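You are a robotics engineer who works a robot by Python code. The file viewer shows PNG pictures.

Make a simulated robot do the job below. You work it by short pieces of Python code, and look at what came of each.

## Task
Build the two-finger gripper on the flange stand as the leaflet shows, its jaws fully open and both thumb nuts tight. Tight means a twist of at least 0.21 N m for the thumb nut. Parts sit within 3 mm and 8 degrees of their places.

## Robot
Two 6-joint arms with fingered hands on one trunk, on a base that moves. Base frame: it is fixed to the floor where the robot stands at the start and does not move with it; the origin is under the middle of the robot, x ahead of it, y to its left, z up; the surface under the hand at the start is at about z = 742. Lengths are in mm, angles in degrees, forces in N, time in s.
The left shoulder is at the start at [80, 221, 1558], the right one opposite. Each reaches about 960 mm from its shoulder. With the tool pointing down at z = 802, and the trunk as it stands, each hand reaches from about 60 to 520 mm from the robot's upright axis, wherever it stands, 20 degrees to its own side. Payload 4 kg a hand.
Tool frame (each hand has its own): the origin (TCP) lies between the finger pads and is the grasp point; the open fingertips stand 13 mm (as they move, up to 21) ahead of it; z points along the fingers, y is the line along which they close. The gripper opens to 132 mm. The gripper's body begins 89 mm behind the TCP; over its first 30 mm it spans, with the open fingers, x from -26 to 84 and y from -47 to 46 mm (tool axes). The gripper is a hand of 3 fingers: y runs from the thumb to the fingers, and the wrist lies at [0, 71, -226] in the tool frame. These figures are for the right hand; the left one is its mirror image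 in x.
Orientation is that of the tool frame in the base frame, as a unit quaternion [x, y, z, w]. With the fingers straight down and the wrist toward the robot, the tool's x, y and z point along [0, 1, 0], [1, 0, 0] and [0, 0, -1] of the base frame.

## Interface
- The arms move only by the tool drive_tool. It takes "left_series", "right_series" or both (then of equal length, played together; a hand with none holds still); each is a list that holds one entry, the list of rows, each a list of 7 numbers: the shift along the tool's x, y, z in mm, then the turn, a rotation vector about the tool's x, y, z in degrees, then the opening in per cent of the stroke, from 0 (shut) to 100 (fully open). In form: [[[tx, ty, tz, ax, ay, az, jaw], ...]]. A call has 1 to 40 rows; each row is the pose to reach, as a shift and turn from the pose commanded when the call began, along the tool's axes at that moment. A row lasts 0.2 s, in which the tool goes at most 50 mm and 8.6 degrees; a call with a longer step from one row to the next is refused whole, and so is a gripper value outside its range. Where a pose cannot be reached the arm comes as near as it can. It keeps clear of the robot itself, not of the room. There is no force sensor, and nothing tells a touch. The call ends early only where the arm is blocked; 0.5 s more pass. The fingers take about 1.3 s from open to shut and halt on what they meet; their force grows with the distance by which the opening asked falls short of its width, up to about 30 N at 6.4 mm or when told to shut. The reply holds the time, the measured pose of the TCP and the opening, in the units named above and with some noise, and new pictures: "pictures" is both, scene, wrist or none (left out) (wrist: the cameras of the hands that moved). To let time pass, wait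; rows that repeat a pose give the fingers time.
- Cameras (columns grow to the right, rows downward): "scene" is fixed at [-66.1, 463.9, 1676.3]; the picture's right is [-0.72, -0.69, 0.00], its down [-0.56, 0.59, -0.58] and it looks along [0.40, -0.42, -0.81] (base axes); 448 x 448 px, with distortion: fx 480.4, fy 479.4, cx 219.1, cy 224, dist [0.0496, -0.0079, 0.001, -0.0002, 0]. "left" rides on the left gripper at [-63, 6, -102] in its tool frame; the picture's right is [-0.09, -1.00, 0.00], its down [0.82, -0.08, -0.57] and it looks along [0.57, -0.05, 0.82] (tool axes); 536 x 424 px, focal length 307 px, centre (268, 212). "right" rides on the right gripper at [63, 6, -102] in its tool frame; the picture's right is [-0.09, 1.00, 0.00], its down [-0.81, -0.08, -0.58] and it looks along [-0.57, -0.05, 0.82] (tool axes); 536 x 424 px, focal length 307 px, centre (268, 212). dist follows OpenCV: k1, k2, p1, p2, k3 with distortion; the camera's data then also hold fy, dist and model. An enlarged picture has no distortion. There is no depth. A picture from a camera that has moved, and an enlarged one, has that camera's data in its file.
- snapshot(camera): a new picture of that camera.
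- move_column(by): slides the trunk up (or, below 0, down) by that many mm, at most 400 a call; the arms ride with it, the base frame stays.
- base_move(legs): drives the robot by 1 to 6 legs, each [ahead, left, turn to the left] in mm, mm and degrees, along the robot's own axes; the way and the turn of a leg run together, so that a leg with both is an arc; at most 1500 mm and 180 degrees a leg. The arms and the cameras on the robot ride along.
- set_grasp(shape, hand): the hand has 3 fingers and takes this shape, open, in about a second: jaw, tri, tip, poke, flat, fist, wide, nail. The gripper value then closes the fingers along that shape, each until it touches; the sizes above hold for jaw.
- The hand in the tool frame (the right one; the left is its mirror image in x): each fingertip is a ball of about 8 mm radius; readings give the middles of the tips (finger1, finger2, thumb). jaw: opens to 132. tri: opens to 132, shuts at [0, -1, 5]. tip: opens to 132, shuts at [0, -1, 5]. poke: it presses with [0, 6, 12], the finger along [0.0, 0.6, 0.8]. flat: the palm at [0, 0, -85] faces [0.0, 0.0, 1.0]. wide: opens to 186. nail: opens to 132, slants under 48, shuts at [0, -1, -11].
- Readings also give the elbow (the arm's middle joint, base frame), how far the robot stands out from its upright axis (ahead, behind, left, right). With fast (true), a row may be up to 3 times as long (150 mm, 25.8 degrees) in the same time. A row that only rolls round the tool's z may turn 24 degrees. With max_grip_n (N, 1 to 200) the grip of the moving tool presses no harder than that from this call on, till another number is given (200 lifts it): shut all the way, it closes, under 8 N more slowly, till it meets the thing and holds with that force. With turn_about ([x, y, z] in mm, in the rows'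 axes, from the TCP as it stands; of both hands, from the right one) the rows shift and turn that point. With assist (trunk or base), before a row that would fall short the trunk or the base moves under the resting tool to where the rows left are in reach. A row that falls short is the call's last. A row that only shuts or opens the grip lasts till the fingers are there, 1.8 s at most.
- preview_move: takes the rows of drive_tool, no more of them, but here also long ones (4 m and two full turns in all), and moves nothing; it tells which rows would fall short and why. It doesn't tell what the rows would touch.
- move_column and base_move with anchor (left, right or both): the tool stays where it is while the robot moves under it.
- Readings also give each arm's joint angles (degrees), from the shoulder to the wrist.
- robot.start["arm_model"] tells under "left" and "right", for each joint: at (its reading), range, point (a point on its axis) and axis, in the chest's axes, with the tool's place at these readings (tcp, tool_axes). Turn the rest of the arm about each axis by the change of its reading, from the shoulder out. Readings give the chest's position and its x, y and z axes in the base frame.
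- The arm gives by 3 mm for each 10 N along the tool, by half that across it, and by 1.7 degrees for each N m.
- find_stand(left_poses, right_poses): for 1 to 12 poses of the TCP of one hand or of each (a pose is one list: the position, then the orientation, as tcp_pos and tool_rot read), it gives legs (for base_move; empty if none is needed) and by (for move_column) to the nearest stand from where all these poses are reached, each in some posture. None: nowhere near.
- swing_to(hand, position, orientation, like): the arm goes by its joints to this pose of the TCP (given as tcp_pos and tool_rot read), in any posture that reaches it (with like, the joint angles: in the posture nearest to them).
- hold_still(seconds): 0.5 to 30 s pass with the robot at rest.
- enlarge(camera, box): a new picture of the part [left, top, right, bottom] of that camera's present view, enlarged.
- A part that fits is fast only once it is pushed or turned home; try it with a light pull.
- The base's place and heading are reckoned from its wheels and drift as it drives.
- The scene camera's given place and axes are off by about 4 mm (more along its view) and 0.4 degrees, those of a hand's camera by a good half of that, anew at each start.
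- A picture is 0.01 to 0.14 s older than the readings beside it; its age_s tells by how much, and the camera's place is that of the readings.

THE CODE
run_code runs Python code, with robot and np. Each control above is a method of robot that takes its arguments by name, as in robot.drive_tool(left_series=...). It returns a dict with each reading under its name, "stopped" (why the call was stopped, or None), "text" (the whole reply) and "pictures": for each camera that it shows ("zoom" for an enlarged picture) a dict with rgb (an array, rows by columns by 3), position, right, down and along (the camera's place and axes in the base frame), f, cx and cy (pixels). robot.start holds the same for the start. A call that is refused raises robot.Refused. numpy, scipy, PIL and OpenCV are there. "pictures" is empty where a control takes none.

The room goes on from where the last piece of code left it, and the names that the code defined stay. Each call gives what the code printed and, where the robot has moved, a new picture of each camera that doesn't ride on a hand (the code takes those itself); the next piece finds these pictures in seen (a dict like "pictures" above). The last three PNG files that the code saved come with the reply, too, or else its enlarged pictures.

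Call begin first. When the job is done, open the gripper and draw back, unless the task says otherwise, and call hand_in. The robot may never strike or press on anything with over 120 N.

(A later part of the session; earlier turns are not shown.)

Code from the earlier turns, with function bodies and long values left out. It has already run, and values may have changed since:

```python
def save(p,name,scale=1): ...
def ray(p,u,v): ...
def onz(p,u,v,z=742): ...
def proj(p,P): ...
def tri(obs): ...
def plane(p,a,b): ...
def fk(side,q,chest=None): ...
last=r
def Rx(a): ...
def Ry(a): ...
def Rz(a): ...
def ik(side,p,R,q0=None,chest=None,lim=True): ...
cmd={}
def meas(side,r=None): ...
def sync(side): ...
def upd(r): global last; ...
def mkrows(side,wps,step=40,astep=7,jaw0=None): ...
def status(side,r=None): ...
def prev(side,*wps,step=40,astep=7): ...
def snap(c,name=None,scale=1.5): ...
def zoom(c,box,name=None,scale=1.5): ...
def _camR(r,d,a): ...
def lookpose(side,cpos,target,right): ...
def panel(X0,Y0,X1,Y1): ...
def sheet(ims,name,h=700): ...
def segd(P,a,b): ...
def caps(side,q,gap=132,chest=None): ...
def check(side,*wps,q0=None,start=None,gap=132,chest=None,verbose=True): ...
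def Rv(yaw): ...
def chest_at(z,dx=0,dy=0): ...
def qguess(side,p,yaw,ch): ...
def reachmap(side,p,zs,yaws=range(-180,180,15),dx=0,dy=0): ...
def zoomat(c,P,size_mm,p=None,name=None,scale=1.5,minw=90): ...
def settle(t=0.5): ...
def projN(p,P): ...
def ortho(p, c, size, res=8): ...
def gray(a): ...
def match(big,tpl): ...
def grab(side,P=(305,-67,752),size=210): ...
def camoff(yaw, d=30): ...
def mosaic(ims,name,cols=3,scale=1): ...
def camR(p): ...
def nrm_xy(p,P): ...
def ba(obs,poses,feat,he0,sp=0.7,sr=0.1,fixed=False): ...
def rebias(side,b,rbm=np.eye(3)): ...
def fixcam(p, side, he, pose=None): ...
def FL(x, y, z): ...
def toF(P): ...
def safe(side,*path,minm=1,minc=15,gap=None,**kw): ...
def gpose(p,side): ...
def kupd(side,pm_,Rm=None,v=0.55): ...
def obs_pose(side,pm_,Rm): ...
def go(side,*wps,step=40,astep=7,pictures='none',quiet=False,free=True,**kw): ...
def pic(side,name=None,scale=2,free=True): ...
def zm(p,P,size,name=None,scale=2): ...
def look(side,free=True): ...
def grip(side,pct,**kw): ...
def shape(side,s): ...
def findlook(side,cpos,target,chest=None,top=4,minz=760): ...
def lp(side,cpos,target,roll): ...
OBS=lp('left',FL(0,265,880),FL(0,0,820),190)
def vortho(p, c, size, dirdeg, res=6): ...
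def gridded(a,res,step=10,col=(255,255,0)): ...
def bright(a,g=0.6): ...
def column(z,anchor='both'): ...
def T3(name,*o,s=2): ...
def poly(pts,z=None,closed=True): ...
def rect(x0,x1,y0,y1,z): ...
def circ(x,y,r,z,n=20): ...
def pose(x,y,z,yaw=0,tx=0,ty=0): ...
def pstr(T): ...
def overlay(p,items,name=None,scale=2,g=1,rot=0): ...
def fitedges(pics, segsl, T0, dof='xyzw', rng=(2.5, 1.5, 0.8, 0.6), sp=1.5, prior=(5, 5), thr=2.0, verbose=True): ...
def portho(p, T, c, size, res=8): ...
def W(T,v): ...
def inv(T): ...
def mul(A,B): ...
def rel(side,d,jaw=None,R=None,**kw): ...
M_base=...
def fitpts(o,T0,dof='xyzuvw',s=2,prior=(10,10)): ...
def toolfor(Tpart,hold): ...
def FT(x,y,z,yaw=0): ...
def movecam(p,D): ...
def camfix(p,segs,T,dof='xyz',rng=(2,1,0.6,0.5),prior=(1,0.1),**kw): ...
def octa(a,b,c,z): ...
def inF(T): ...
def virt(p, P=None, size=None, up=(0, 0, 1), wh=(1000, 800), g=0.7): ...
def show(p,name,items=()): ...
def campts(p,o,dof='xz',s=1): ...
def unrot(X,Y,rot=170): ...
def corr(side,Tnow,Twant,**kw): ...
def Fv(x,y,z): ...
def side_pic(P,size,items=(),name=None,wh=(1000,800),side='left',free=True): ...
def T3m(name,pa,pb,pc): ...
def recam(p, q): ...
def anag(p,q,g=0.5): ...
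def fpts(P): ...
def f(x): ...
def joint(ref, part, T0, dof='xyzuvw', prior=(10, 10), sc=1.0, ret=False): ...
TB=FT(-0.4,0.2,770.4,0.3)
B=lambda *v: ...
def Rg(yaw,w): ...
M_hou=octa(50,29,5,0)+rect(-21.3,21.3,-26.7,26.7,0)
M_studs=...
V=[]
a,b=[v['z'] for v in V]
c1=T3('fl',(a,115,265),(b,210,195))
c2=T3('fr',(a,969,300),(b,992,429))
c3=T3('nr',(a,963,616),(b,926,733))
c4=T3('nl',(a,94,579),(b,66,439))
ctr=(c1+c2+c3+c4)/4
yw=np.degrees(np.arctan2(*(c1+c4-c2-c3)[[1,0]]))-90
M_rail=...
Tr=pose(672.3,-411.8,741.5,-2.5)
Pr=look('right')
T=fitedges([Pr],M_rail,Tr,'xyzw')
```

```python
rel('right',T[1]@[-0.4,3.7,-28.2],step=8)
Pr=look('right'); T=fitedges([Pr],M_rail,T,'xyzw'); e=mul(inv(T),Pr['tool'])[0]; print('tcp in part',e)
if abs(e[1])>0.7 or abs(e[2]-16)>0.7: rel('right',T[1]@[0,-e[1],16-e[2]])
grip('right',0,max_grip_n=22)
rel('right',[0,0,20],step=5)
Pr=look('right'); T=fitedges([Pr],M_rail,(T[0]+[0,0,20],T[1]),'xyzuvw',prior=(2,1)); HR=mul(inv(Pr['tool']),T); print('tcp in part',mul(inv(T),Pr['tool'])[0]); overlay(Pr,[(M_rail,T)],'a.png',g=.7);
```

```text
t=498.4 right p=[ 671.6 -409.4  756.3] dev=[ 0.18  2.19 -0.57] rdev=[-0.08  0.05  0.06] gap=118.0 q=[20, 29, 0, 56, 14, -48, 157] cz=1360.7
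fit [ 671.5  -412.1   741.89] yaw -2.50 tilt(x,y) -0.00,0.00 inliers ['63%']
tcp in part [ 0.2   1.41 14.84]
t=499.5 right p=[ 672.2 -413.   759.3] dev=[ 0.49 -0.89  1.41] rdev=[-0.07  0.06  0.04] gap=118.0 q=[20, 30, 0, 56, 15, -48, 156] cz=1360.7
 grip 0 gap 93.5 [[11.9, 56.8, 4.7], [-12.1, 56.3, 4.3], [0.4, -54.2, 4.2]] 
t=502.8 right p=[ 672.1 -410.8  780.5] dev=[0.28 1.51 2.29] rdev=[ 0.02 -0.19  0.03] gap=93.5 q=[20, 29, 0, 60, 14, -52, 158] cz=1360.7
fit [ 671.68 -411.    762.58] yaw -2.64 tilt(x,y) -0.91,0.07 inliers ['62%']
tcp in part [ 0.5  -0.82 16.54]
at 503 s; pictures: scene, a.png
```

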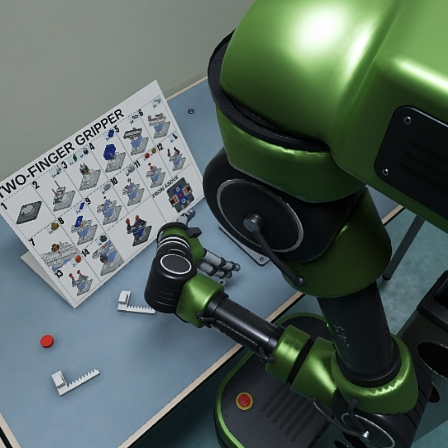

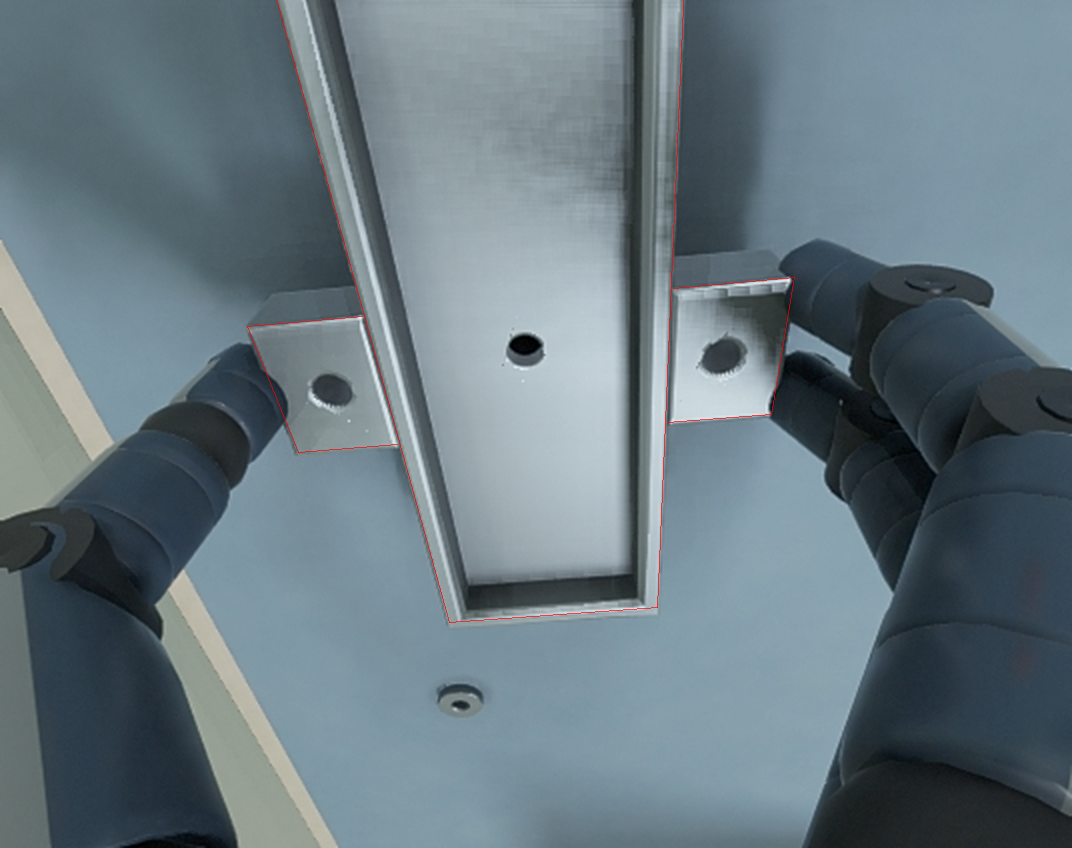

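```python
r=safe('right',(cmd['right'][0]+[0,0,70],None),([470,-270,875],Rg(-150,100)),step=25,astep=5)
r=column(1590)
for yaw in (-5,175):
    for z in (880,890): print(yaw,z,ik('right',B(0,0,0)*[1,1,0]+[0,0,z],Rg(yaw,100),[-25,-5,0,80,20 if yaw<0 else -40,-100,30 if yaw<0 else -120],lim=False))
```

```text
t=506.4 right p=[ 468.8 -267.9  875.1] dev=[-1.2  2.1  0.1] rdev=[ 0.22  0.03 -0.16] gap=93.4 q=[14, -3, 0, 120, 26, -86, 142] cz=1361.1
column [2.1, -0.9, 1586.2] None []
t=510.8 left p=[321.3  84.7 846.7] dev=[-0.78  0.3  -1.99] rdev=[0.04 0.09 0.06] gap=131.6 q=[11, -20, 0, 76, 87, -49, 109] cz=1586.1
t=510.8 right p=[ 468.8 -267.4  873.9] dev=[-1.2  2.6 -1.1] rdev=[ 0.18  0.19 -0.1 ] gap=93.4 q=[14, -4, 0, 82, 33, -53, 122] cz=1586.1
-5 880 (array([ -26.72,   -4.8 ,    0.  ,   83.67,   21.06, -112.2 ,   33.85]), 6.320346250684373e-13)
-5 890 (array([ -26.72,   -5.25,    0.  ,   85.86,   21.33, -113.83,   34.53]), 3.4178266211309723e-13)
175 880 (array([ -44.5 ,  -20.08,    0.  ,   96.95,  -35.82,  -54.88, -115.17]), 5.902081121430169e-11)
175 890 (array([ -44.49,  -20.57,    0.  ,   99.05,  -35.18,  -56.19, -116.31]), 4.468616231126289e-11)
at 511 s; pictures: scene
```

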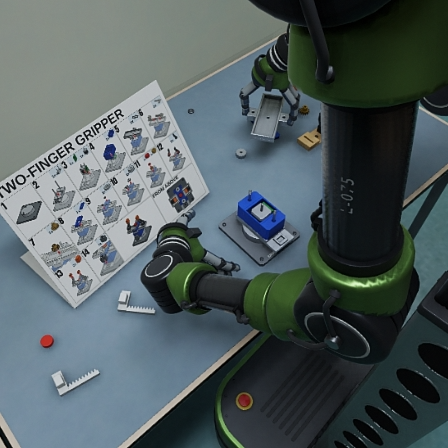

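```python
HR2=(HR[0],HR[1]@Rz(180))
Tw=(B(0,0,90+7),TB[1])
r=safe('right',([380,-240,870],Rg(-90,100)),([350,-220,862],Rg(-5,100)),step=25,astep=5)
r=safe('right',([325,-190,884],None),toolfor(Tw,HR2),step=20)
Pr=look('right'); Tg=mul(Pr['tool'],HR2); print(inF(Tg))
overlay(Pr,[(M_rail,Tg),(M_base,TB),(M_hou,(B(0,0,54),TB[1]))],'a.png',g=.7)
M_rs=poly([(50,15,14),(50,15,0),(-50,15,0),(-50,15,14)],closed=False)+poly([(28,76.2,14),(28,76.2,0),(-28,76.2,0),(-28,76.2,14)])
ul=side_pic(B(0,0,95),130,[(M_rs,Tg),(M_studs,TB)],'b.png',wh=(1000,600))
```

```text
t=517.3 right p=[ 350.6 -220.1  863.6] dev=[ 0.6 -0.1  1.6] rdev=[0.04 0.06 0.06] gap=93.4 q=[1, -4, 0, 80, 3, -115, 4] cz=1586.1
NOT RUN: right hand would fall short: row 1, 2, 3, 4, 5, 6 (row 1: joint 5 at its end (1 is at the shoulder); short by 7.0 mm and 0.0 degrees; another posture of the arm reaches the last pose; with assist the robot looks for a place from which the rows are in reach) [(-3, 204, 0), (-2, 184, 0)]
F: [  52.29 -152.53  845.98] yaw -0.24 tilt(x,y) 1.05,-0.04
at 518 s; pictures: scene, a.png, b.png
```

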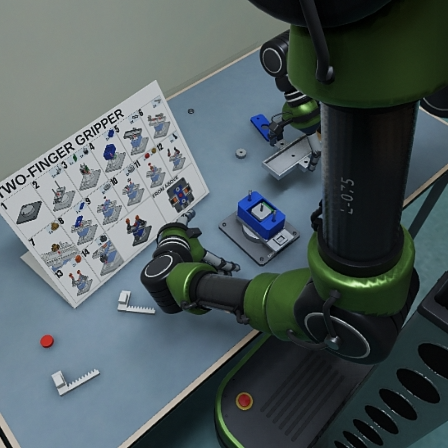

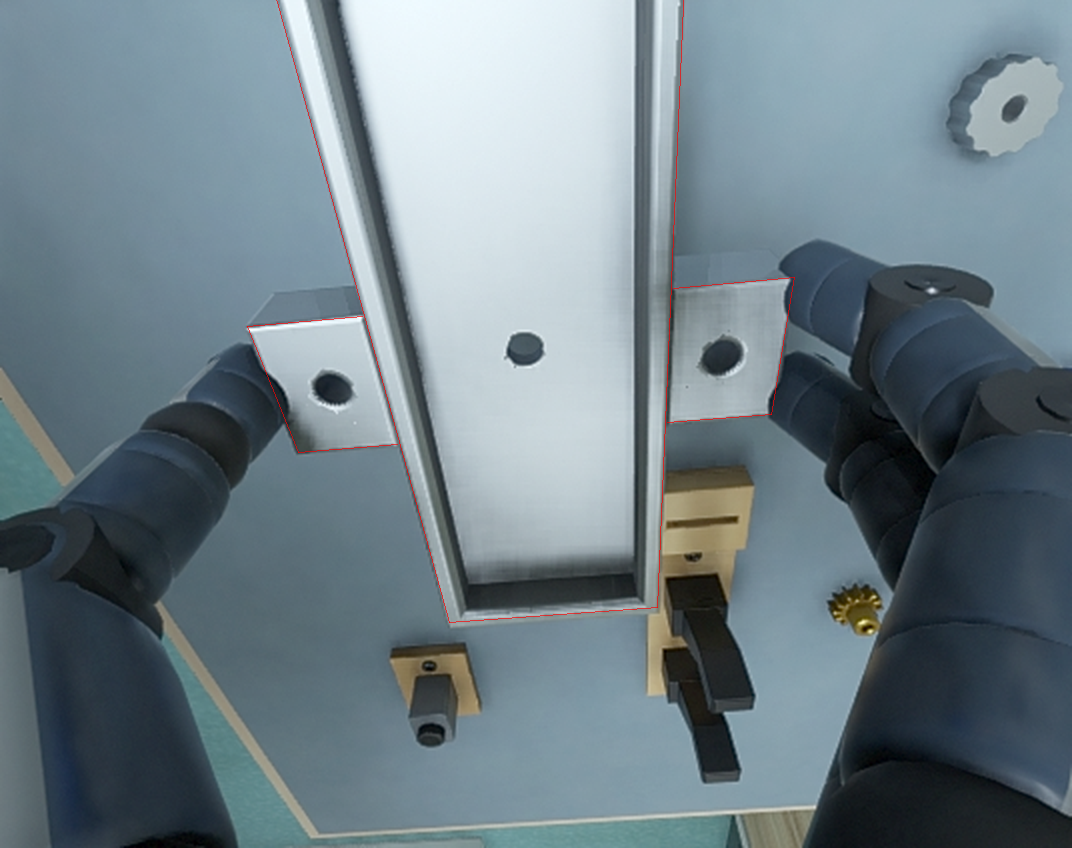

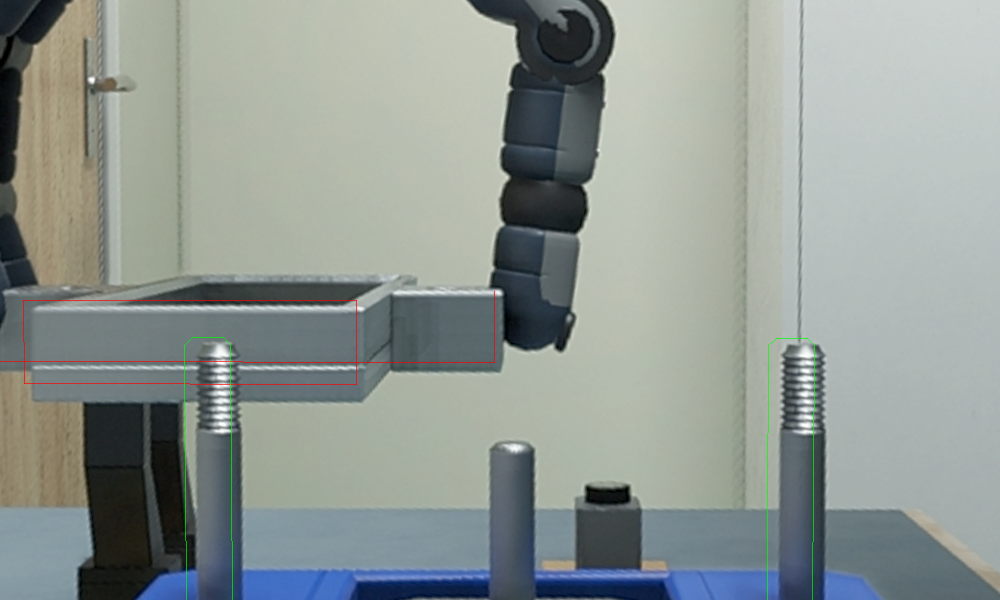

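```python
HR2=mul(HR2,((0,0,-2.),np.eye(3)))   # origin at the true underside; the top is at 16
M_rail=rect(-28,28,-76.2,76.2,16)+poly([(28.5,15),(50,15),(50,-15),(28.5,-15)],16,False)+poly([(-28.5,15),(-50,15),(-50,-15),(-28.5,-15)],16,False)
M_rs=poly([(50,15,16),(50,15,0),(-50,15,0),(-50,15,16)],closed=False)+poly([(28,76.2,16),(28,76.2,0),(-28,76.2,0),(-28,76.2,16)])
Tw=(B(0,0,90+6),TB[1]); tw=toolfor(Tw,HR2); print(tw[0])
r=safe('right',([350,-220,862],Rg(-45,100)),([345,-210,888],None),(tw[0]+[0,0,3],Rg(-35,100)),tw,step=20,astep=5)
if r is not None:
    Pr=look('right'); Tg=mul(Pr['tool'],HR2); print(inF(Tg))
    overlay(Pr,[(M_rail,Tg),(M_base,TB),(M_hou,(B(0,0,54),TB[1]))],'a.png',g=.7)
    ul=side_pic(B(0,0,95),130,[(M_rs,Tg),(M_studs,TB)],'b.png',wh=(1000,600))
```

```text
[310.49 -63.5  884.94]
t=524.0 right p=[310.3 -62.3 884.5] dev=[-0.19  1.2  -0.44] rdev=[-0.05 -0.05 -0.02] gap=93.4 q=[-28, -5, 0, 85, 21, -113, 35] cz=1586.4
F: [ -0.34   0.45 865.43] yaw 0.32 tilt(x,y) -0.22,-0.23
at 525 s; pictures: scene, a.png, b.png
```

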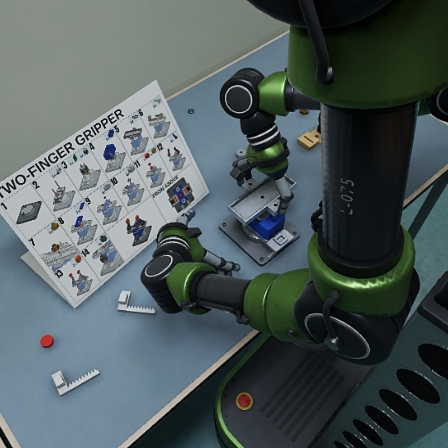

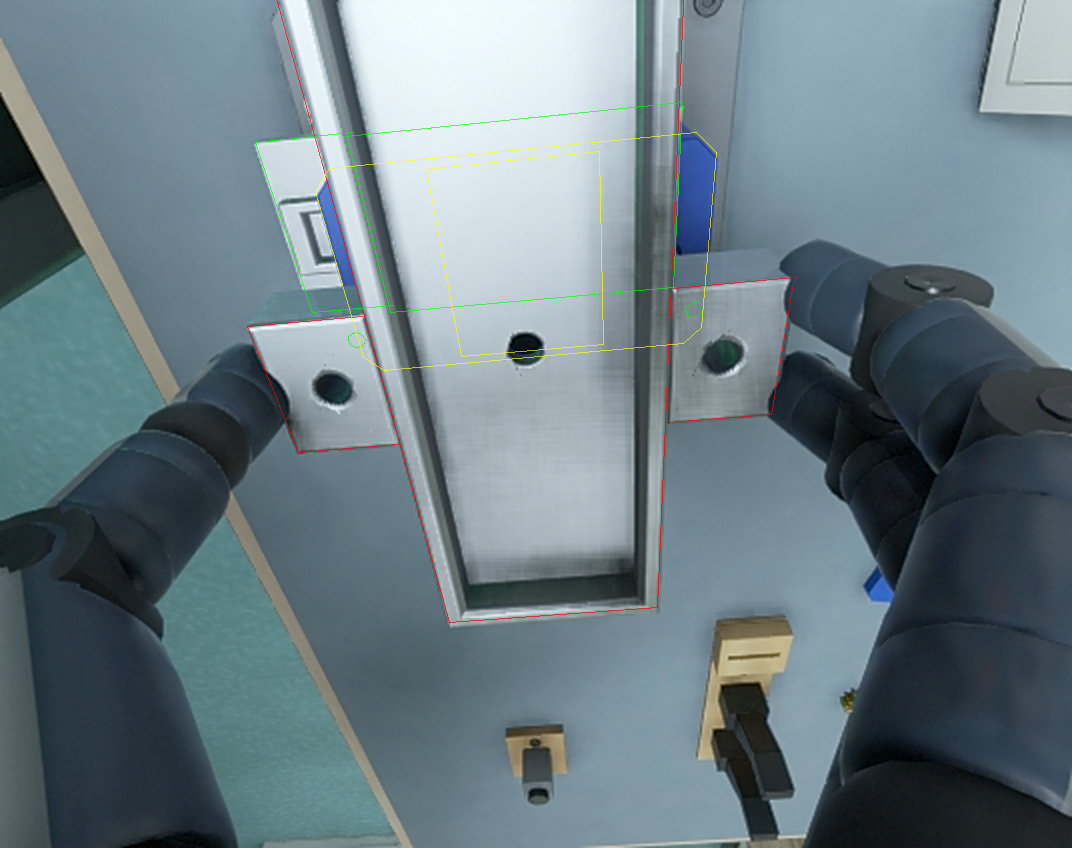

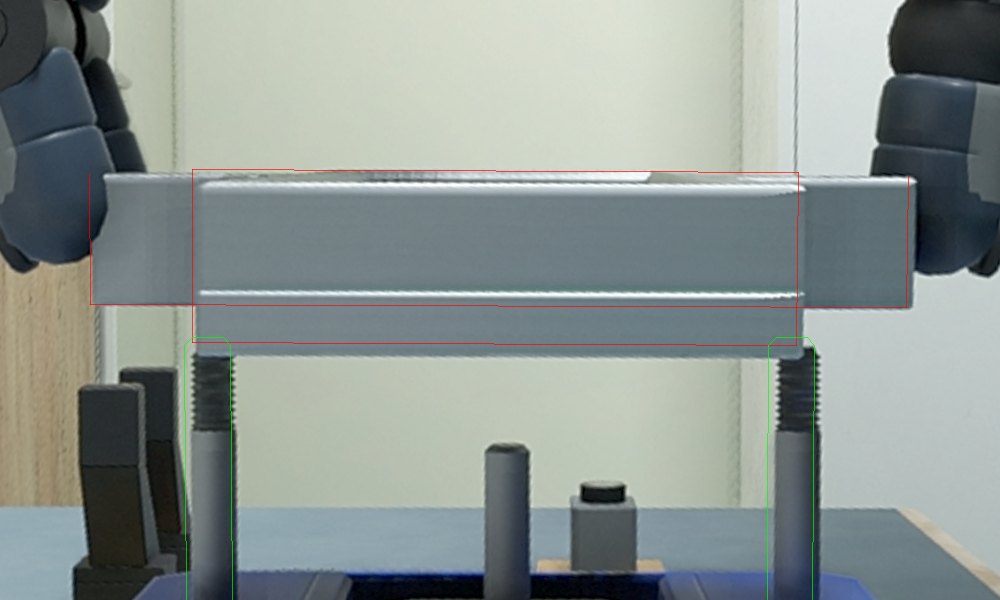

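```python
ref=[(ul,1,B(38,0,78.9),(214,431)),(ul,1,B(-38,0,78.9),(798,431)),(Pr,2,B(-80,29,8),(257,142)),(Pr,2,B(50,24,54),(716,155)),(Pr,2,B(45,29,54),(697,136)),(Pr,2,B(-50,24,54),(317,196))]
part=[(ul,1,(28,76.2,0),(197,355)),(ul,1,(-28,76.2,0),(803,358)),(ul,1,(28,76.2,16),(198,183)),(ul,1,(-28,76.2,16),(805,187)),(ul,1,(-50,15,0),(912,309)),(ul,1,(-50,15,16),(916,179)),(Pr,2,(-50,15,16),(248,326)),(Pr,2,(-50,-15,16),(298,453)),(Pr,2,(50,15,16),(791,279)),(Pr,2,(50,-15,16),(772,414)),(Pr,2,(-28,-76.2,16),(449,626)),(Pr,2,(28,-76.2,16),(657,613))]
T=joint(ref,part,Tg); print('in B',mul(inv(TB),T)[0]); HR2=mul(inv(joint.cams[1]['tool']),T)
Tw=(B(0,0,90+1.5),TB[1]); corr('right',T,Tw,step=2,astep=2)
Pr=look('right'); zr=zm(Pr,B(0,10,80),130)
overlay(zr,[(M_rail,Tw),(M_base,TB),(M_hou,(B(0,0,54),TB[1]))],'a.png',g=.7)
ul=side_pic(B(0,0,95),130,[(M_rs,Tw),(M_studs,TB)],'b.png',wh=(1000,500))
```

```text
F: [ -0.33   0.93 866.2 ] yaw 0.18 tilt(x,y) -1.01,-0.21 | cams [[0.7, -0.1, 0.9], [0.1, 0.7, 0.7]] | res [0.2, 0.2, 0.8, 0.2, 0.3, 0.5, 0.1, 0.0, 0.1, 0.2, 0.3, 0.1, 0.0, 0.1, 0.7, 0.4, 0.2, 0.3]
in B [ 0.07  0.73 95.8 ]
t=526.7 right p=[311.3 -64.3 879.4] dev=[ 0.89 -0.08 -0.27] rdev=[-0.26  0.08 -0.14] gap=93.4 q=[-27, -5, 0, 84, 21, -112, 34] cz=1586.4
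at 528 s; pictures: scene, a.png, b.png
```

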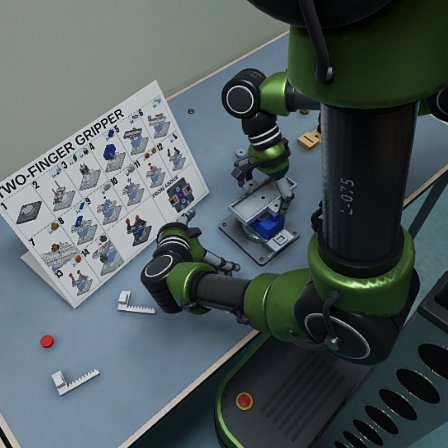

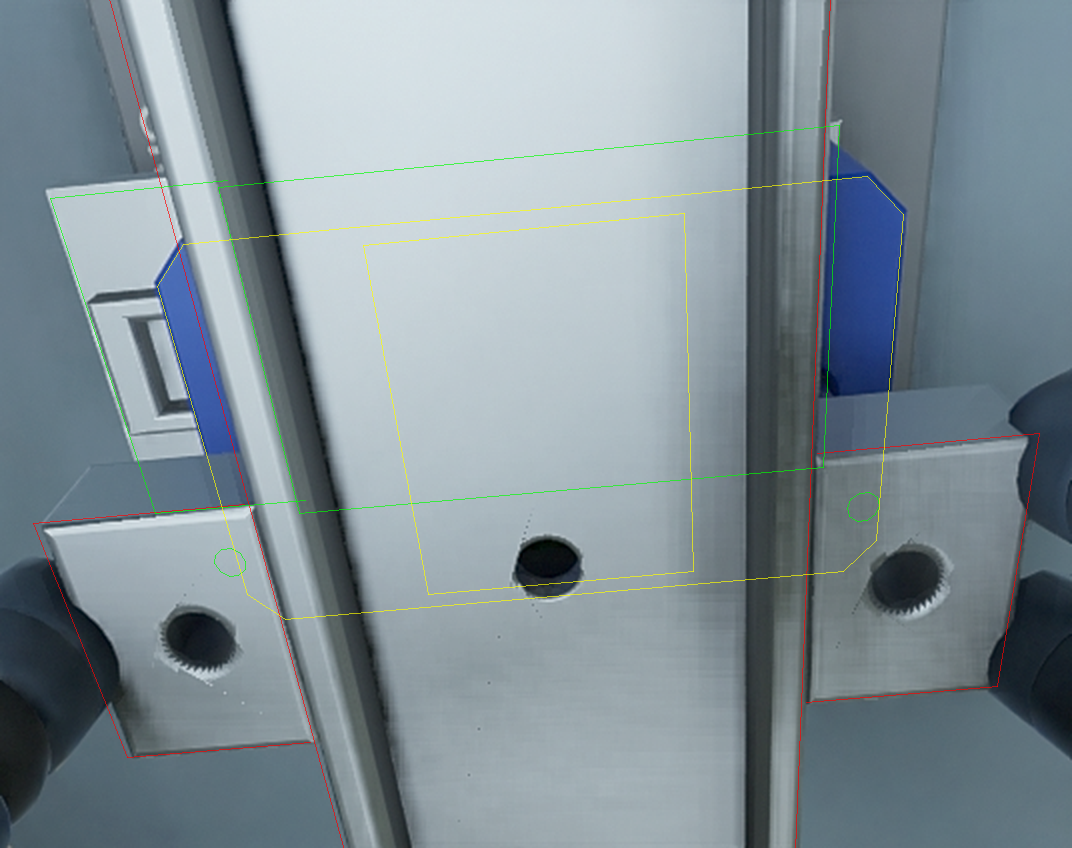

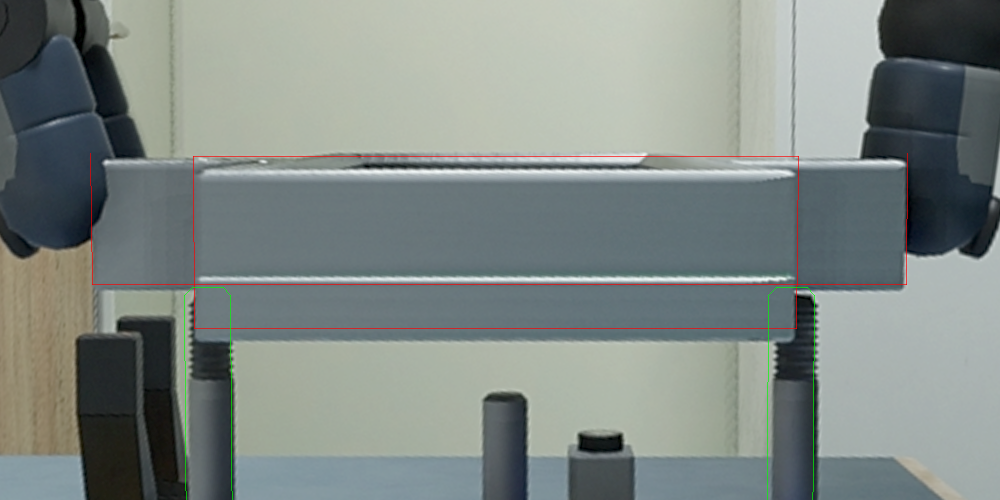

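```python
rel('right',Fv(-0.4,0.8,0),quiet=True)
ims=[]; zb=91.5
for dz in(-6,-10):
    rel('right',[0,0,dz],step=1.5,free=False); zb+=dz
    u=side_pic(B(0,0,88),130,wh=(800,450)); ims.append(overlay(u,[(M_rs,(B(0,0,zb),TB[1])),(M_studs,TB)],scale=1))
    Pr=look('right',free=False); zr=zm(Pr,B(0,0,zb+10),130); ims.append(overlay(zr,[(M_rail,mul(Pr['tool'],HR2))],scale=1.06,g=.7))
mosaic(ims,'a.png',2)
```

```text
t=529.7 right p=[309.7 -62.9 873.5] dev=[-0.71  0.92  0.04] rdev=[-0.14  0.07 -0.09] gap=93.4 q=[-27, -5, 0, 82, 21, -111, 34] cz=1586.4
t=532.3 right p=[309.7 -64.1 864. ] dev=[-0.71 -0.28  0.54] rdev=[-0.14  0.07 -0.09] gap=93.4 q=[-27, -4, 0, 80, 20, -110, 33] cz=1586.4
at 533 s; pictures: scene, a.png
```

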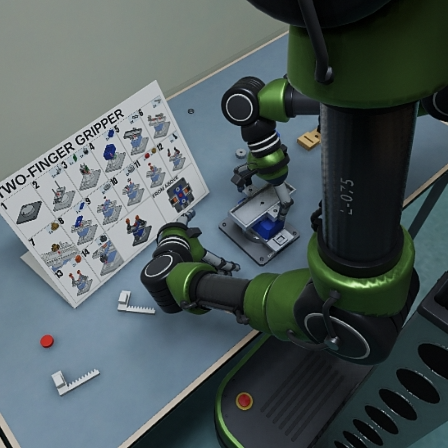

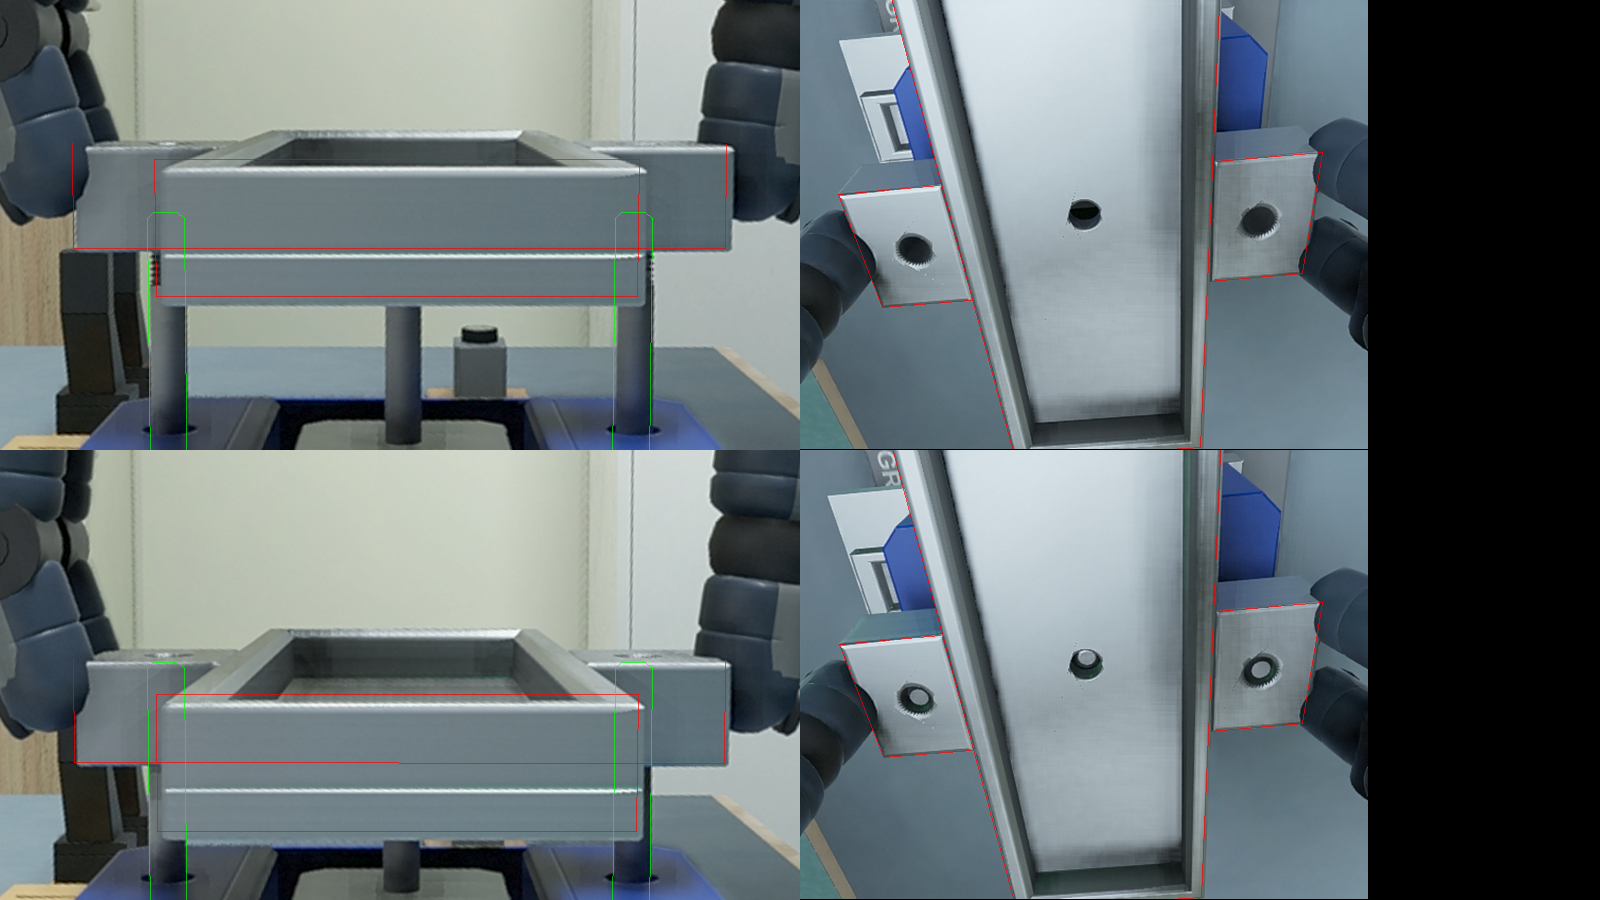

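```python
rel('right',[0,0,-8],step=1.5,free=False); rel('right',[0,0,-12],step=2,free=False); rel('right',[0,0,-4.5],step=1.5,free=False)
TRl=(B(0,0,54),TB[1])
u=side_pic(B(0,0,60),140,[(M_rs,TRl),(M_studs,TB)],'a.png',wh=(1000,600))
Pr=look('right',free=False); overlay(Pr,[(M_rail,TRl)],'b.png',scale=1.5,g=.7);
```

```text
t=534.8 right p=[310.3 -63.4 856. ] dev=[-0.11  0.42  0.54] rdev=[-0.14  0.07 -0.09] gap=93.4 q=[-27, -4, 0, 78, 20, -108, 32] cz=1586.4
t=536.2 right p=[309.4 -63.2 843.8] dev=[-1.01  0.62  0.34] rdev=[-0.14  0.07 -0.09] gap=93.4 q=[-27, -3, 0, 75, 20, -106, 32] cz=1586.4
t=537.0 right p=[309.9 -62.4 842.6] dev=[-0.51  1.42  3.64] rdev=[-0.23 -0.17 -0.09] gap=93.5 q=[-27, -3, 0, 75, 20, -106, 32] cz=1586.7
at 538 s; pictures: scene, a.png, b.png
```

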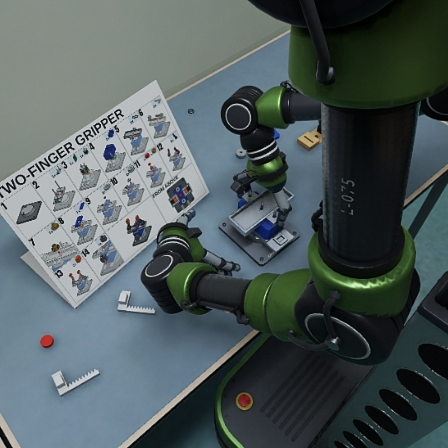

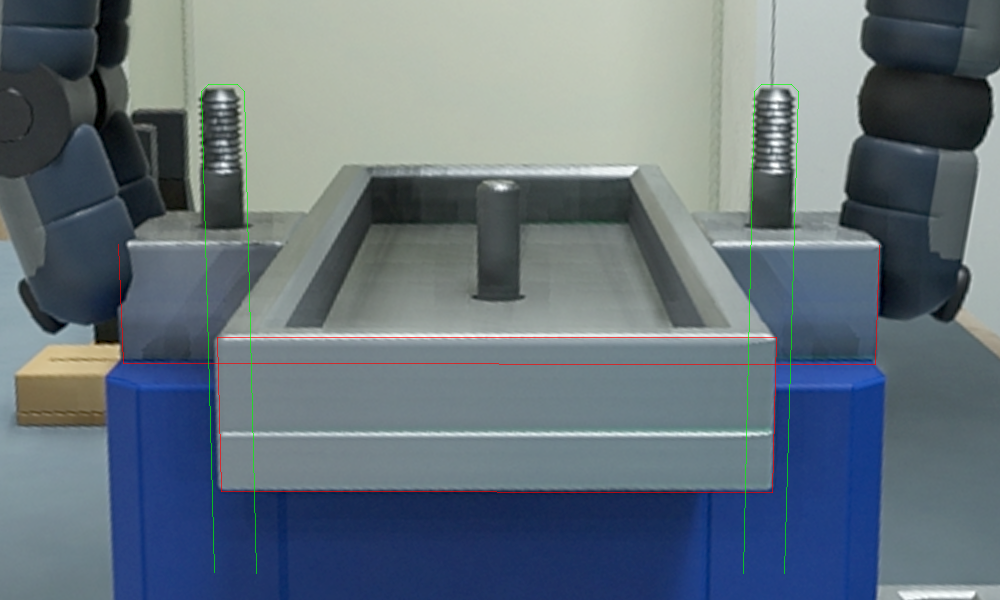

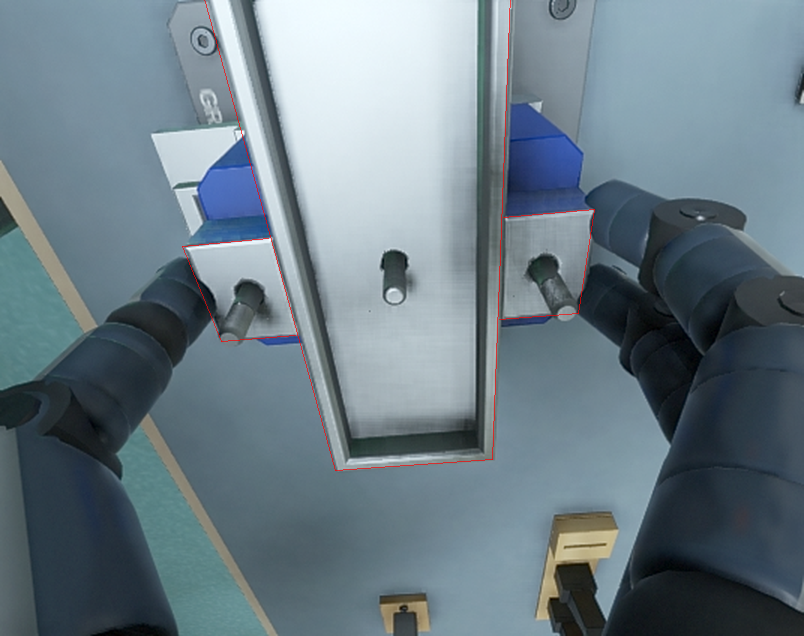

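```python
rel('right',[0,0,3],step=2,free=False,quiet=True); grip('right',92)
r=safe('right',(cmd['right'][0]+[0,0,44],None),(cmd['right'][0]+[0,0,55],Rv(-40)),([340,-220,915],Rv(-90),100),step=15)
r=safe('left',(OBS[0]+[0,20,50],None),([340,200,900],Rv(110)),step=30)
V=[]
for cp,tg,rt in [([385,262,970],[375,262,742],[0,-1,0]),([420,370,930],[375,262,750],[0.7,-1,0]),([380,440,970],[345,440,742],[0,-1,0])]:
    pp,RR_=lookpose('left',np.array(cp,float),tg,rt)
    r=safe('left',(pp,RR_),quiet=True)
    if r is not None: V.append(look('left')); V[-1]['z']=zm(V[-1],[tg[0],tg[1],752],120,'abc'[len(V)-1]+'.png')
```

```text
grip 92 gap 121.0 [[12.3, 69.1, 5.1], [-12.1, 69.0, 5.1], [-0.4, -69.4, 4.2]] 
t=544.6 right p=[ 339.4 -218.8  914.9] dev=[-0.6  1.2 -0.1] rdev=[0.46 0.   0.11] gap=130.8 q=[16, -16, 0, 100, 39, -95, 74] cz=1586.8
t=547.4 left p=[342.  198.6 901.6] dev=[ 2.  -1.4  1.6] rdev=[ 0.27 -0.19  0.04] gap=131.6 q=[11, -20, 0, 100, 41, -77, 91] cz=1586.8
  (large offset left [-2.27 -1.67  4.73])
at 555 s; pictures: scene, a.png, b.png, c.png
```

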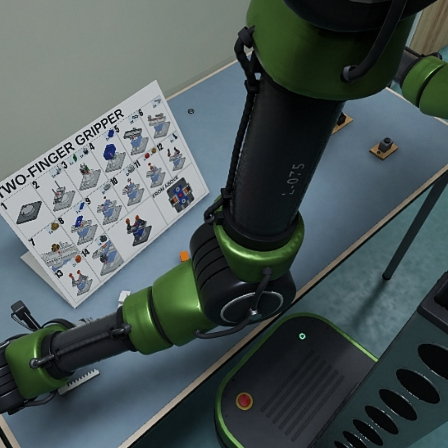

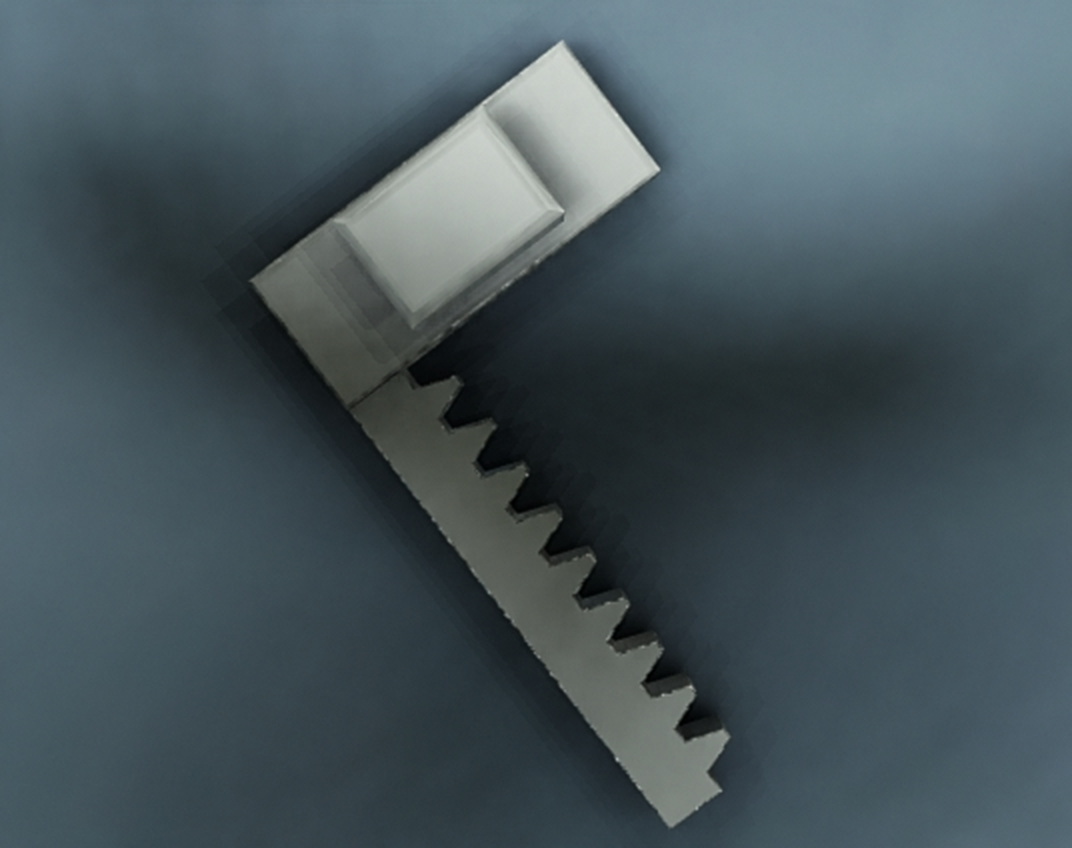

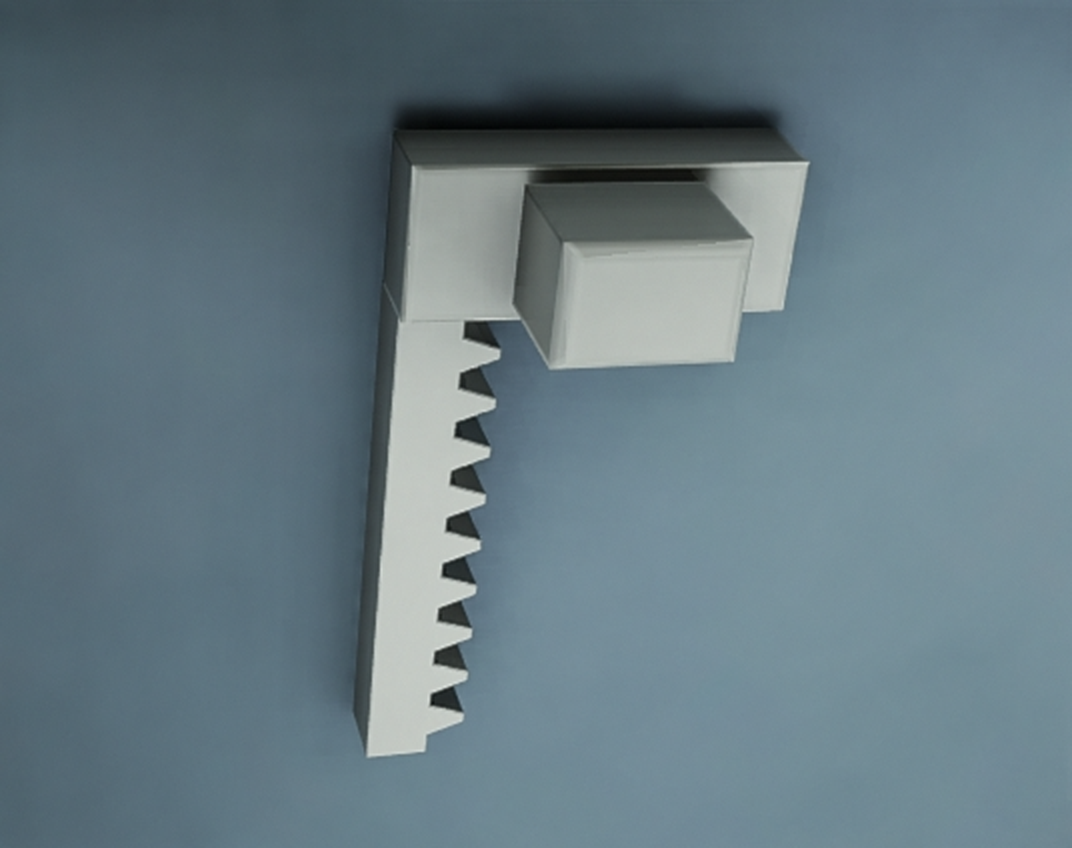

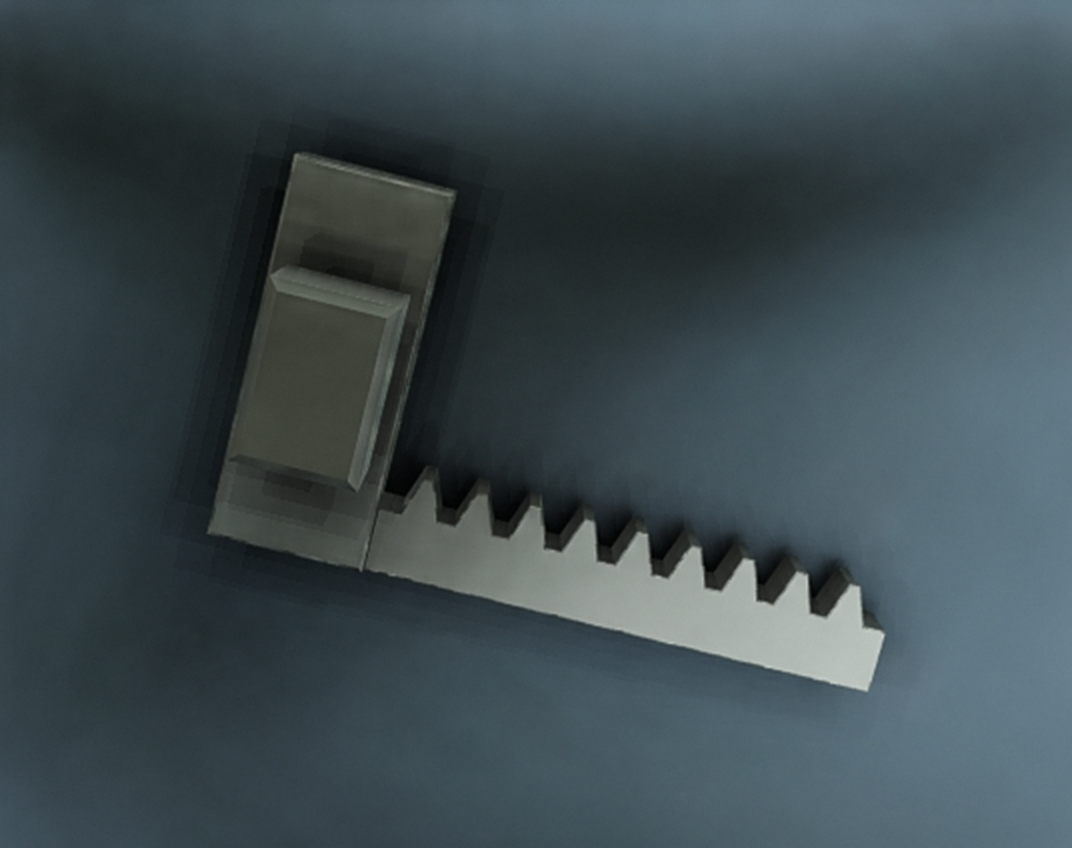

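```python
a,b,c=[v['z'] for v in V]
q1=T3('head back bar-side',(a,250,281),(b,412,166));q2=T3('head back far',(a,562,40),(b,809,161));q3=T3('head front far',(a,660,170),(b,784,310));q4=T3('bar end outer',(a,670,828),(b,367,757));T3('bar end inner',(a,722,792),(b,425,751))
T3('post 1',(a,334,220),(b,562,242));T3('post 2',(a,484,105),(b,753,237));T3('post 3',(a,565,212),(b,734,362));T3('post 4',(a,413,328),(b,550,369))
print('foot',onz(b,395/2,129/2,741.5),onz(b,769/2,127/2,741.5))
yw=np.degrees(np.arctan2(*(q1-q4)[[1,0]]))-90; print(yw,np.linalg.norm(q2-q1),np.linalg.norm(q3-q2),np.linalg.norm(q4-q1))
TK=pose(*((q1+q3)/2*[1,1,0]+[0,0,741.5]),yw); print(pstr(TK))
mosaic([gridded(bright(portho(a,TK,(0,-28,9.5),90,14),.7),14,5)[250:1010]],'a.png')
```

```text
head back bar-side [390.51 294.33 752.51] [0.57, 0.57]
head back far [417.21 259.58 752.62] [0.52, 0.52]
head front far [402.98 248.66 752.8 ] [0.44, 0.44]
bar end outer [328.74 247.16 751.3 ] [0.48, 0.48]
bar end inner [332.89 241.2  750.93] [0.38, 0.38]
post 1 [396.27 283.45 767.07] [0.73, 0.73]
post 2 [408.34 267.76 767.3 ] [0.52, 0.52]
post 3 [397.28 259.37 767.89] [0.53, 0.53]
post 4 [385.24 275.16 767.77] [0.55, 0.55]
foot [390.06 293.92 741.5 ] [416.27 259.67 741.5 ]
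-52.635673509601894 43.81913164186517 17.93064742761116 77.72354510039912
[396.74 271.49 741.5 ] yaw -52.64 tilt(x,y) -0.00,0.00
at 555 s; pictures: a.png
```

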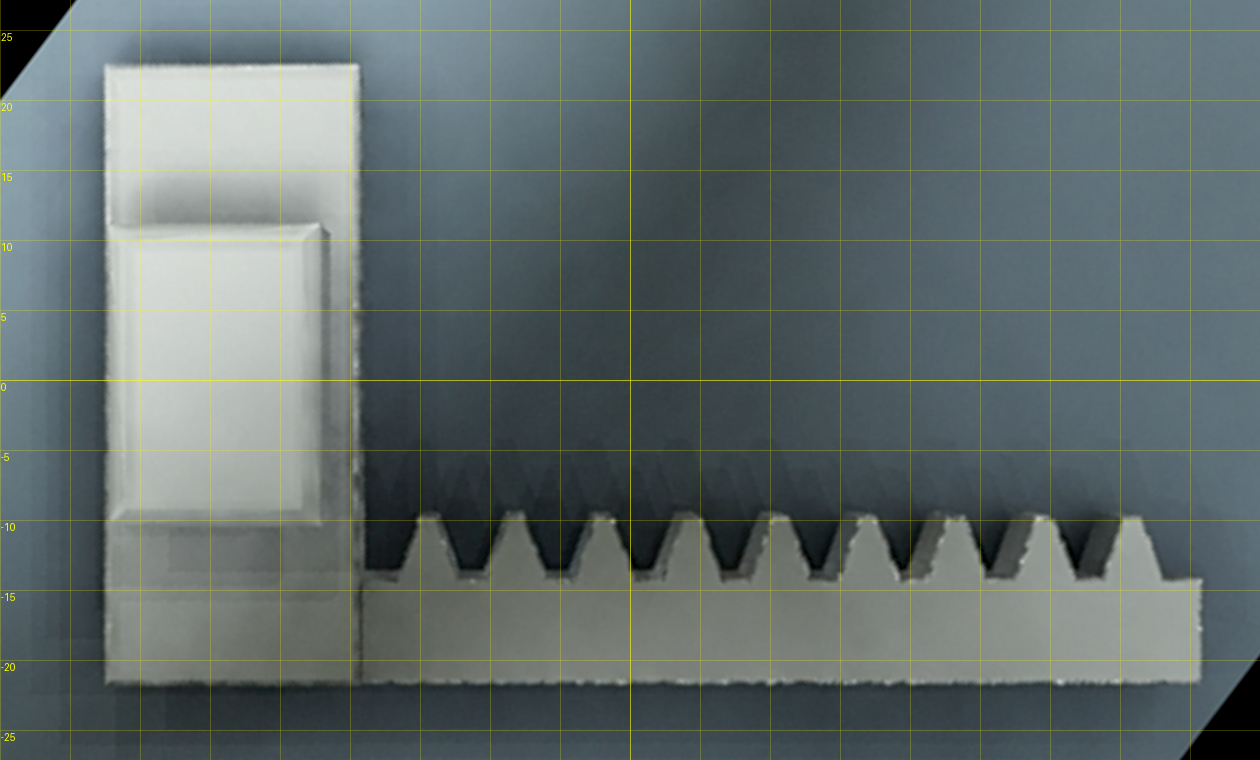

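```python
teeth=[(-14.7,-9)]
for k in range(9):
    y=-14.1-6.283*k; teeth+=[(-14.7,y+2.25),(-10.2,y+0.65),(-10.2,y-0.65),(-14.7,y-2.25)]
M_rk=rect(-22,22,-9,9,10)+poly(teeth+[(-14.7,-69),(-22,-69),(-22,-9)],9.8,False)
M_post=rect(-10,10,-7,7,25.6)
TK1=fitedges([a],M_rk+M_post,TK,'xyw')
cc=onz(c,330/2,362/2,751.5); TK2=fitedges([c],M_rk+M_post,pose(cc[0],cc[1],741.5,-13.3),'xyw')
yw2=np.degrees(np.arctan2(TK2[1][1,0],TK2[1][0,0]))
r=safe('left',([370,400,840],Rv(60)),([360,380,820],Rv(-20),24),(W(TK2,(0,0,70)),Rg(yw2-90,14)),(W(TK2,(0,0,42)),None))
Pl=look('left'); z=zm(Pl,W(TK2,(0,-20,10)),120); T=fitedges([z],M_rk+M_post,TK2,'xyzw',prior=(2,3)); overlay(z,[(M_rk+M_post,T)],'a.png',g=.6); print('tcp in part',mul(inv(T),Pl['tool'])[0],last['left_finger_gap'],last['left_fingertips'])
```

```text
fit [397.34 271.42 741.5 ] yaw -52.67 tilt(x,y) -0.00,0.00 inliers ['95%']
fit [352.04 463.07 741.5 ] yaw -14.38 tilt(x,y) -0.00,0.00 inliers ['75%']
NOT RUN: left hand would fall short: row 30, 31, 32 (row 30: joint 6 at its end (1 is at the shoulder); short by 1.0 mm and 48.0 degrees; another posture of the arm reaches the last pose; with assist the robot looks for a place from which the rows are in reach) [(9, 103, 0), (7, 45, 0), (22, 52, 0), (57, 124, 0)]
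fit [351.8  463.18 740.82] yaw -14.31 tilt(x,y) -0.00,0.00 inliers ['77%']
tcp in part [ 21.26 -19.07 110.78] 131.6 [[-11.4, 73.2, 5.3], [12.0, 74.2, 4.6], [0.0, -74.8, 3.5]]
at 555 s; pictures: scene, a.png
```

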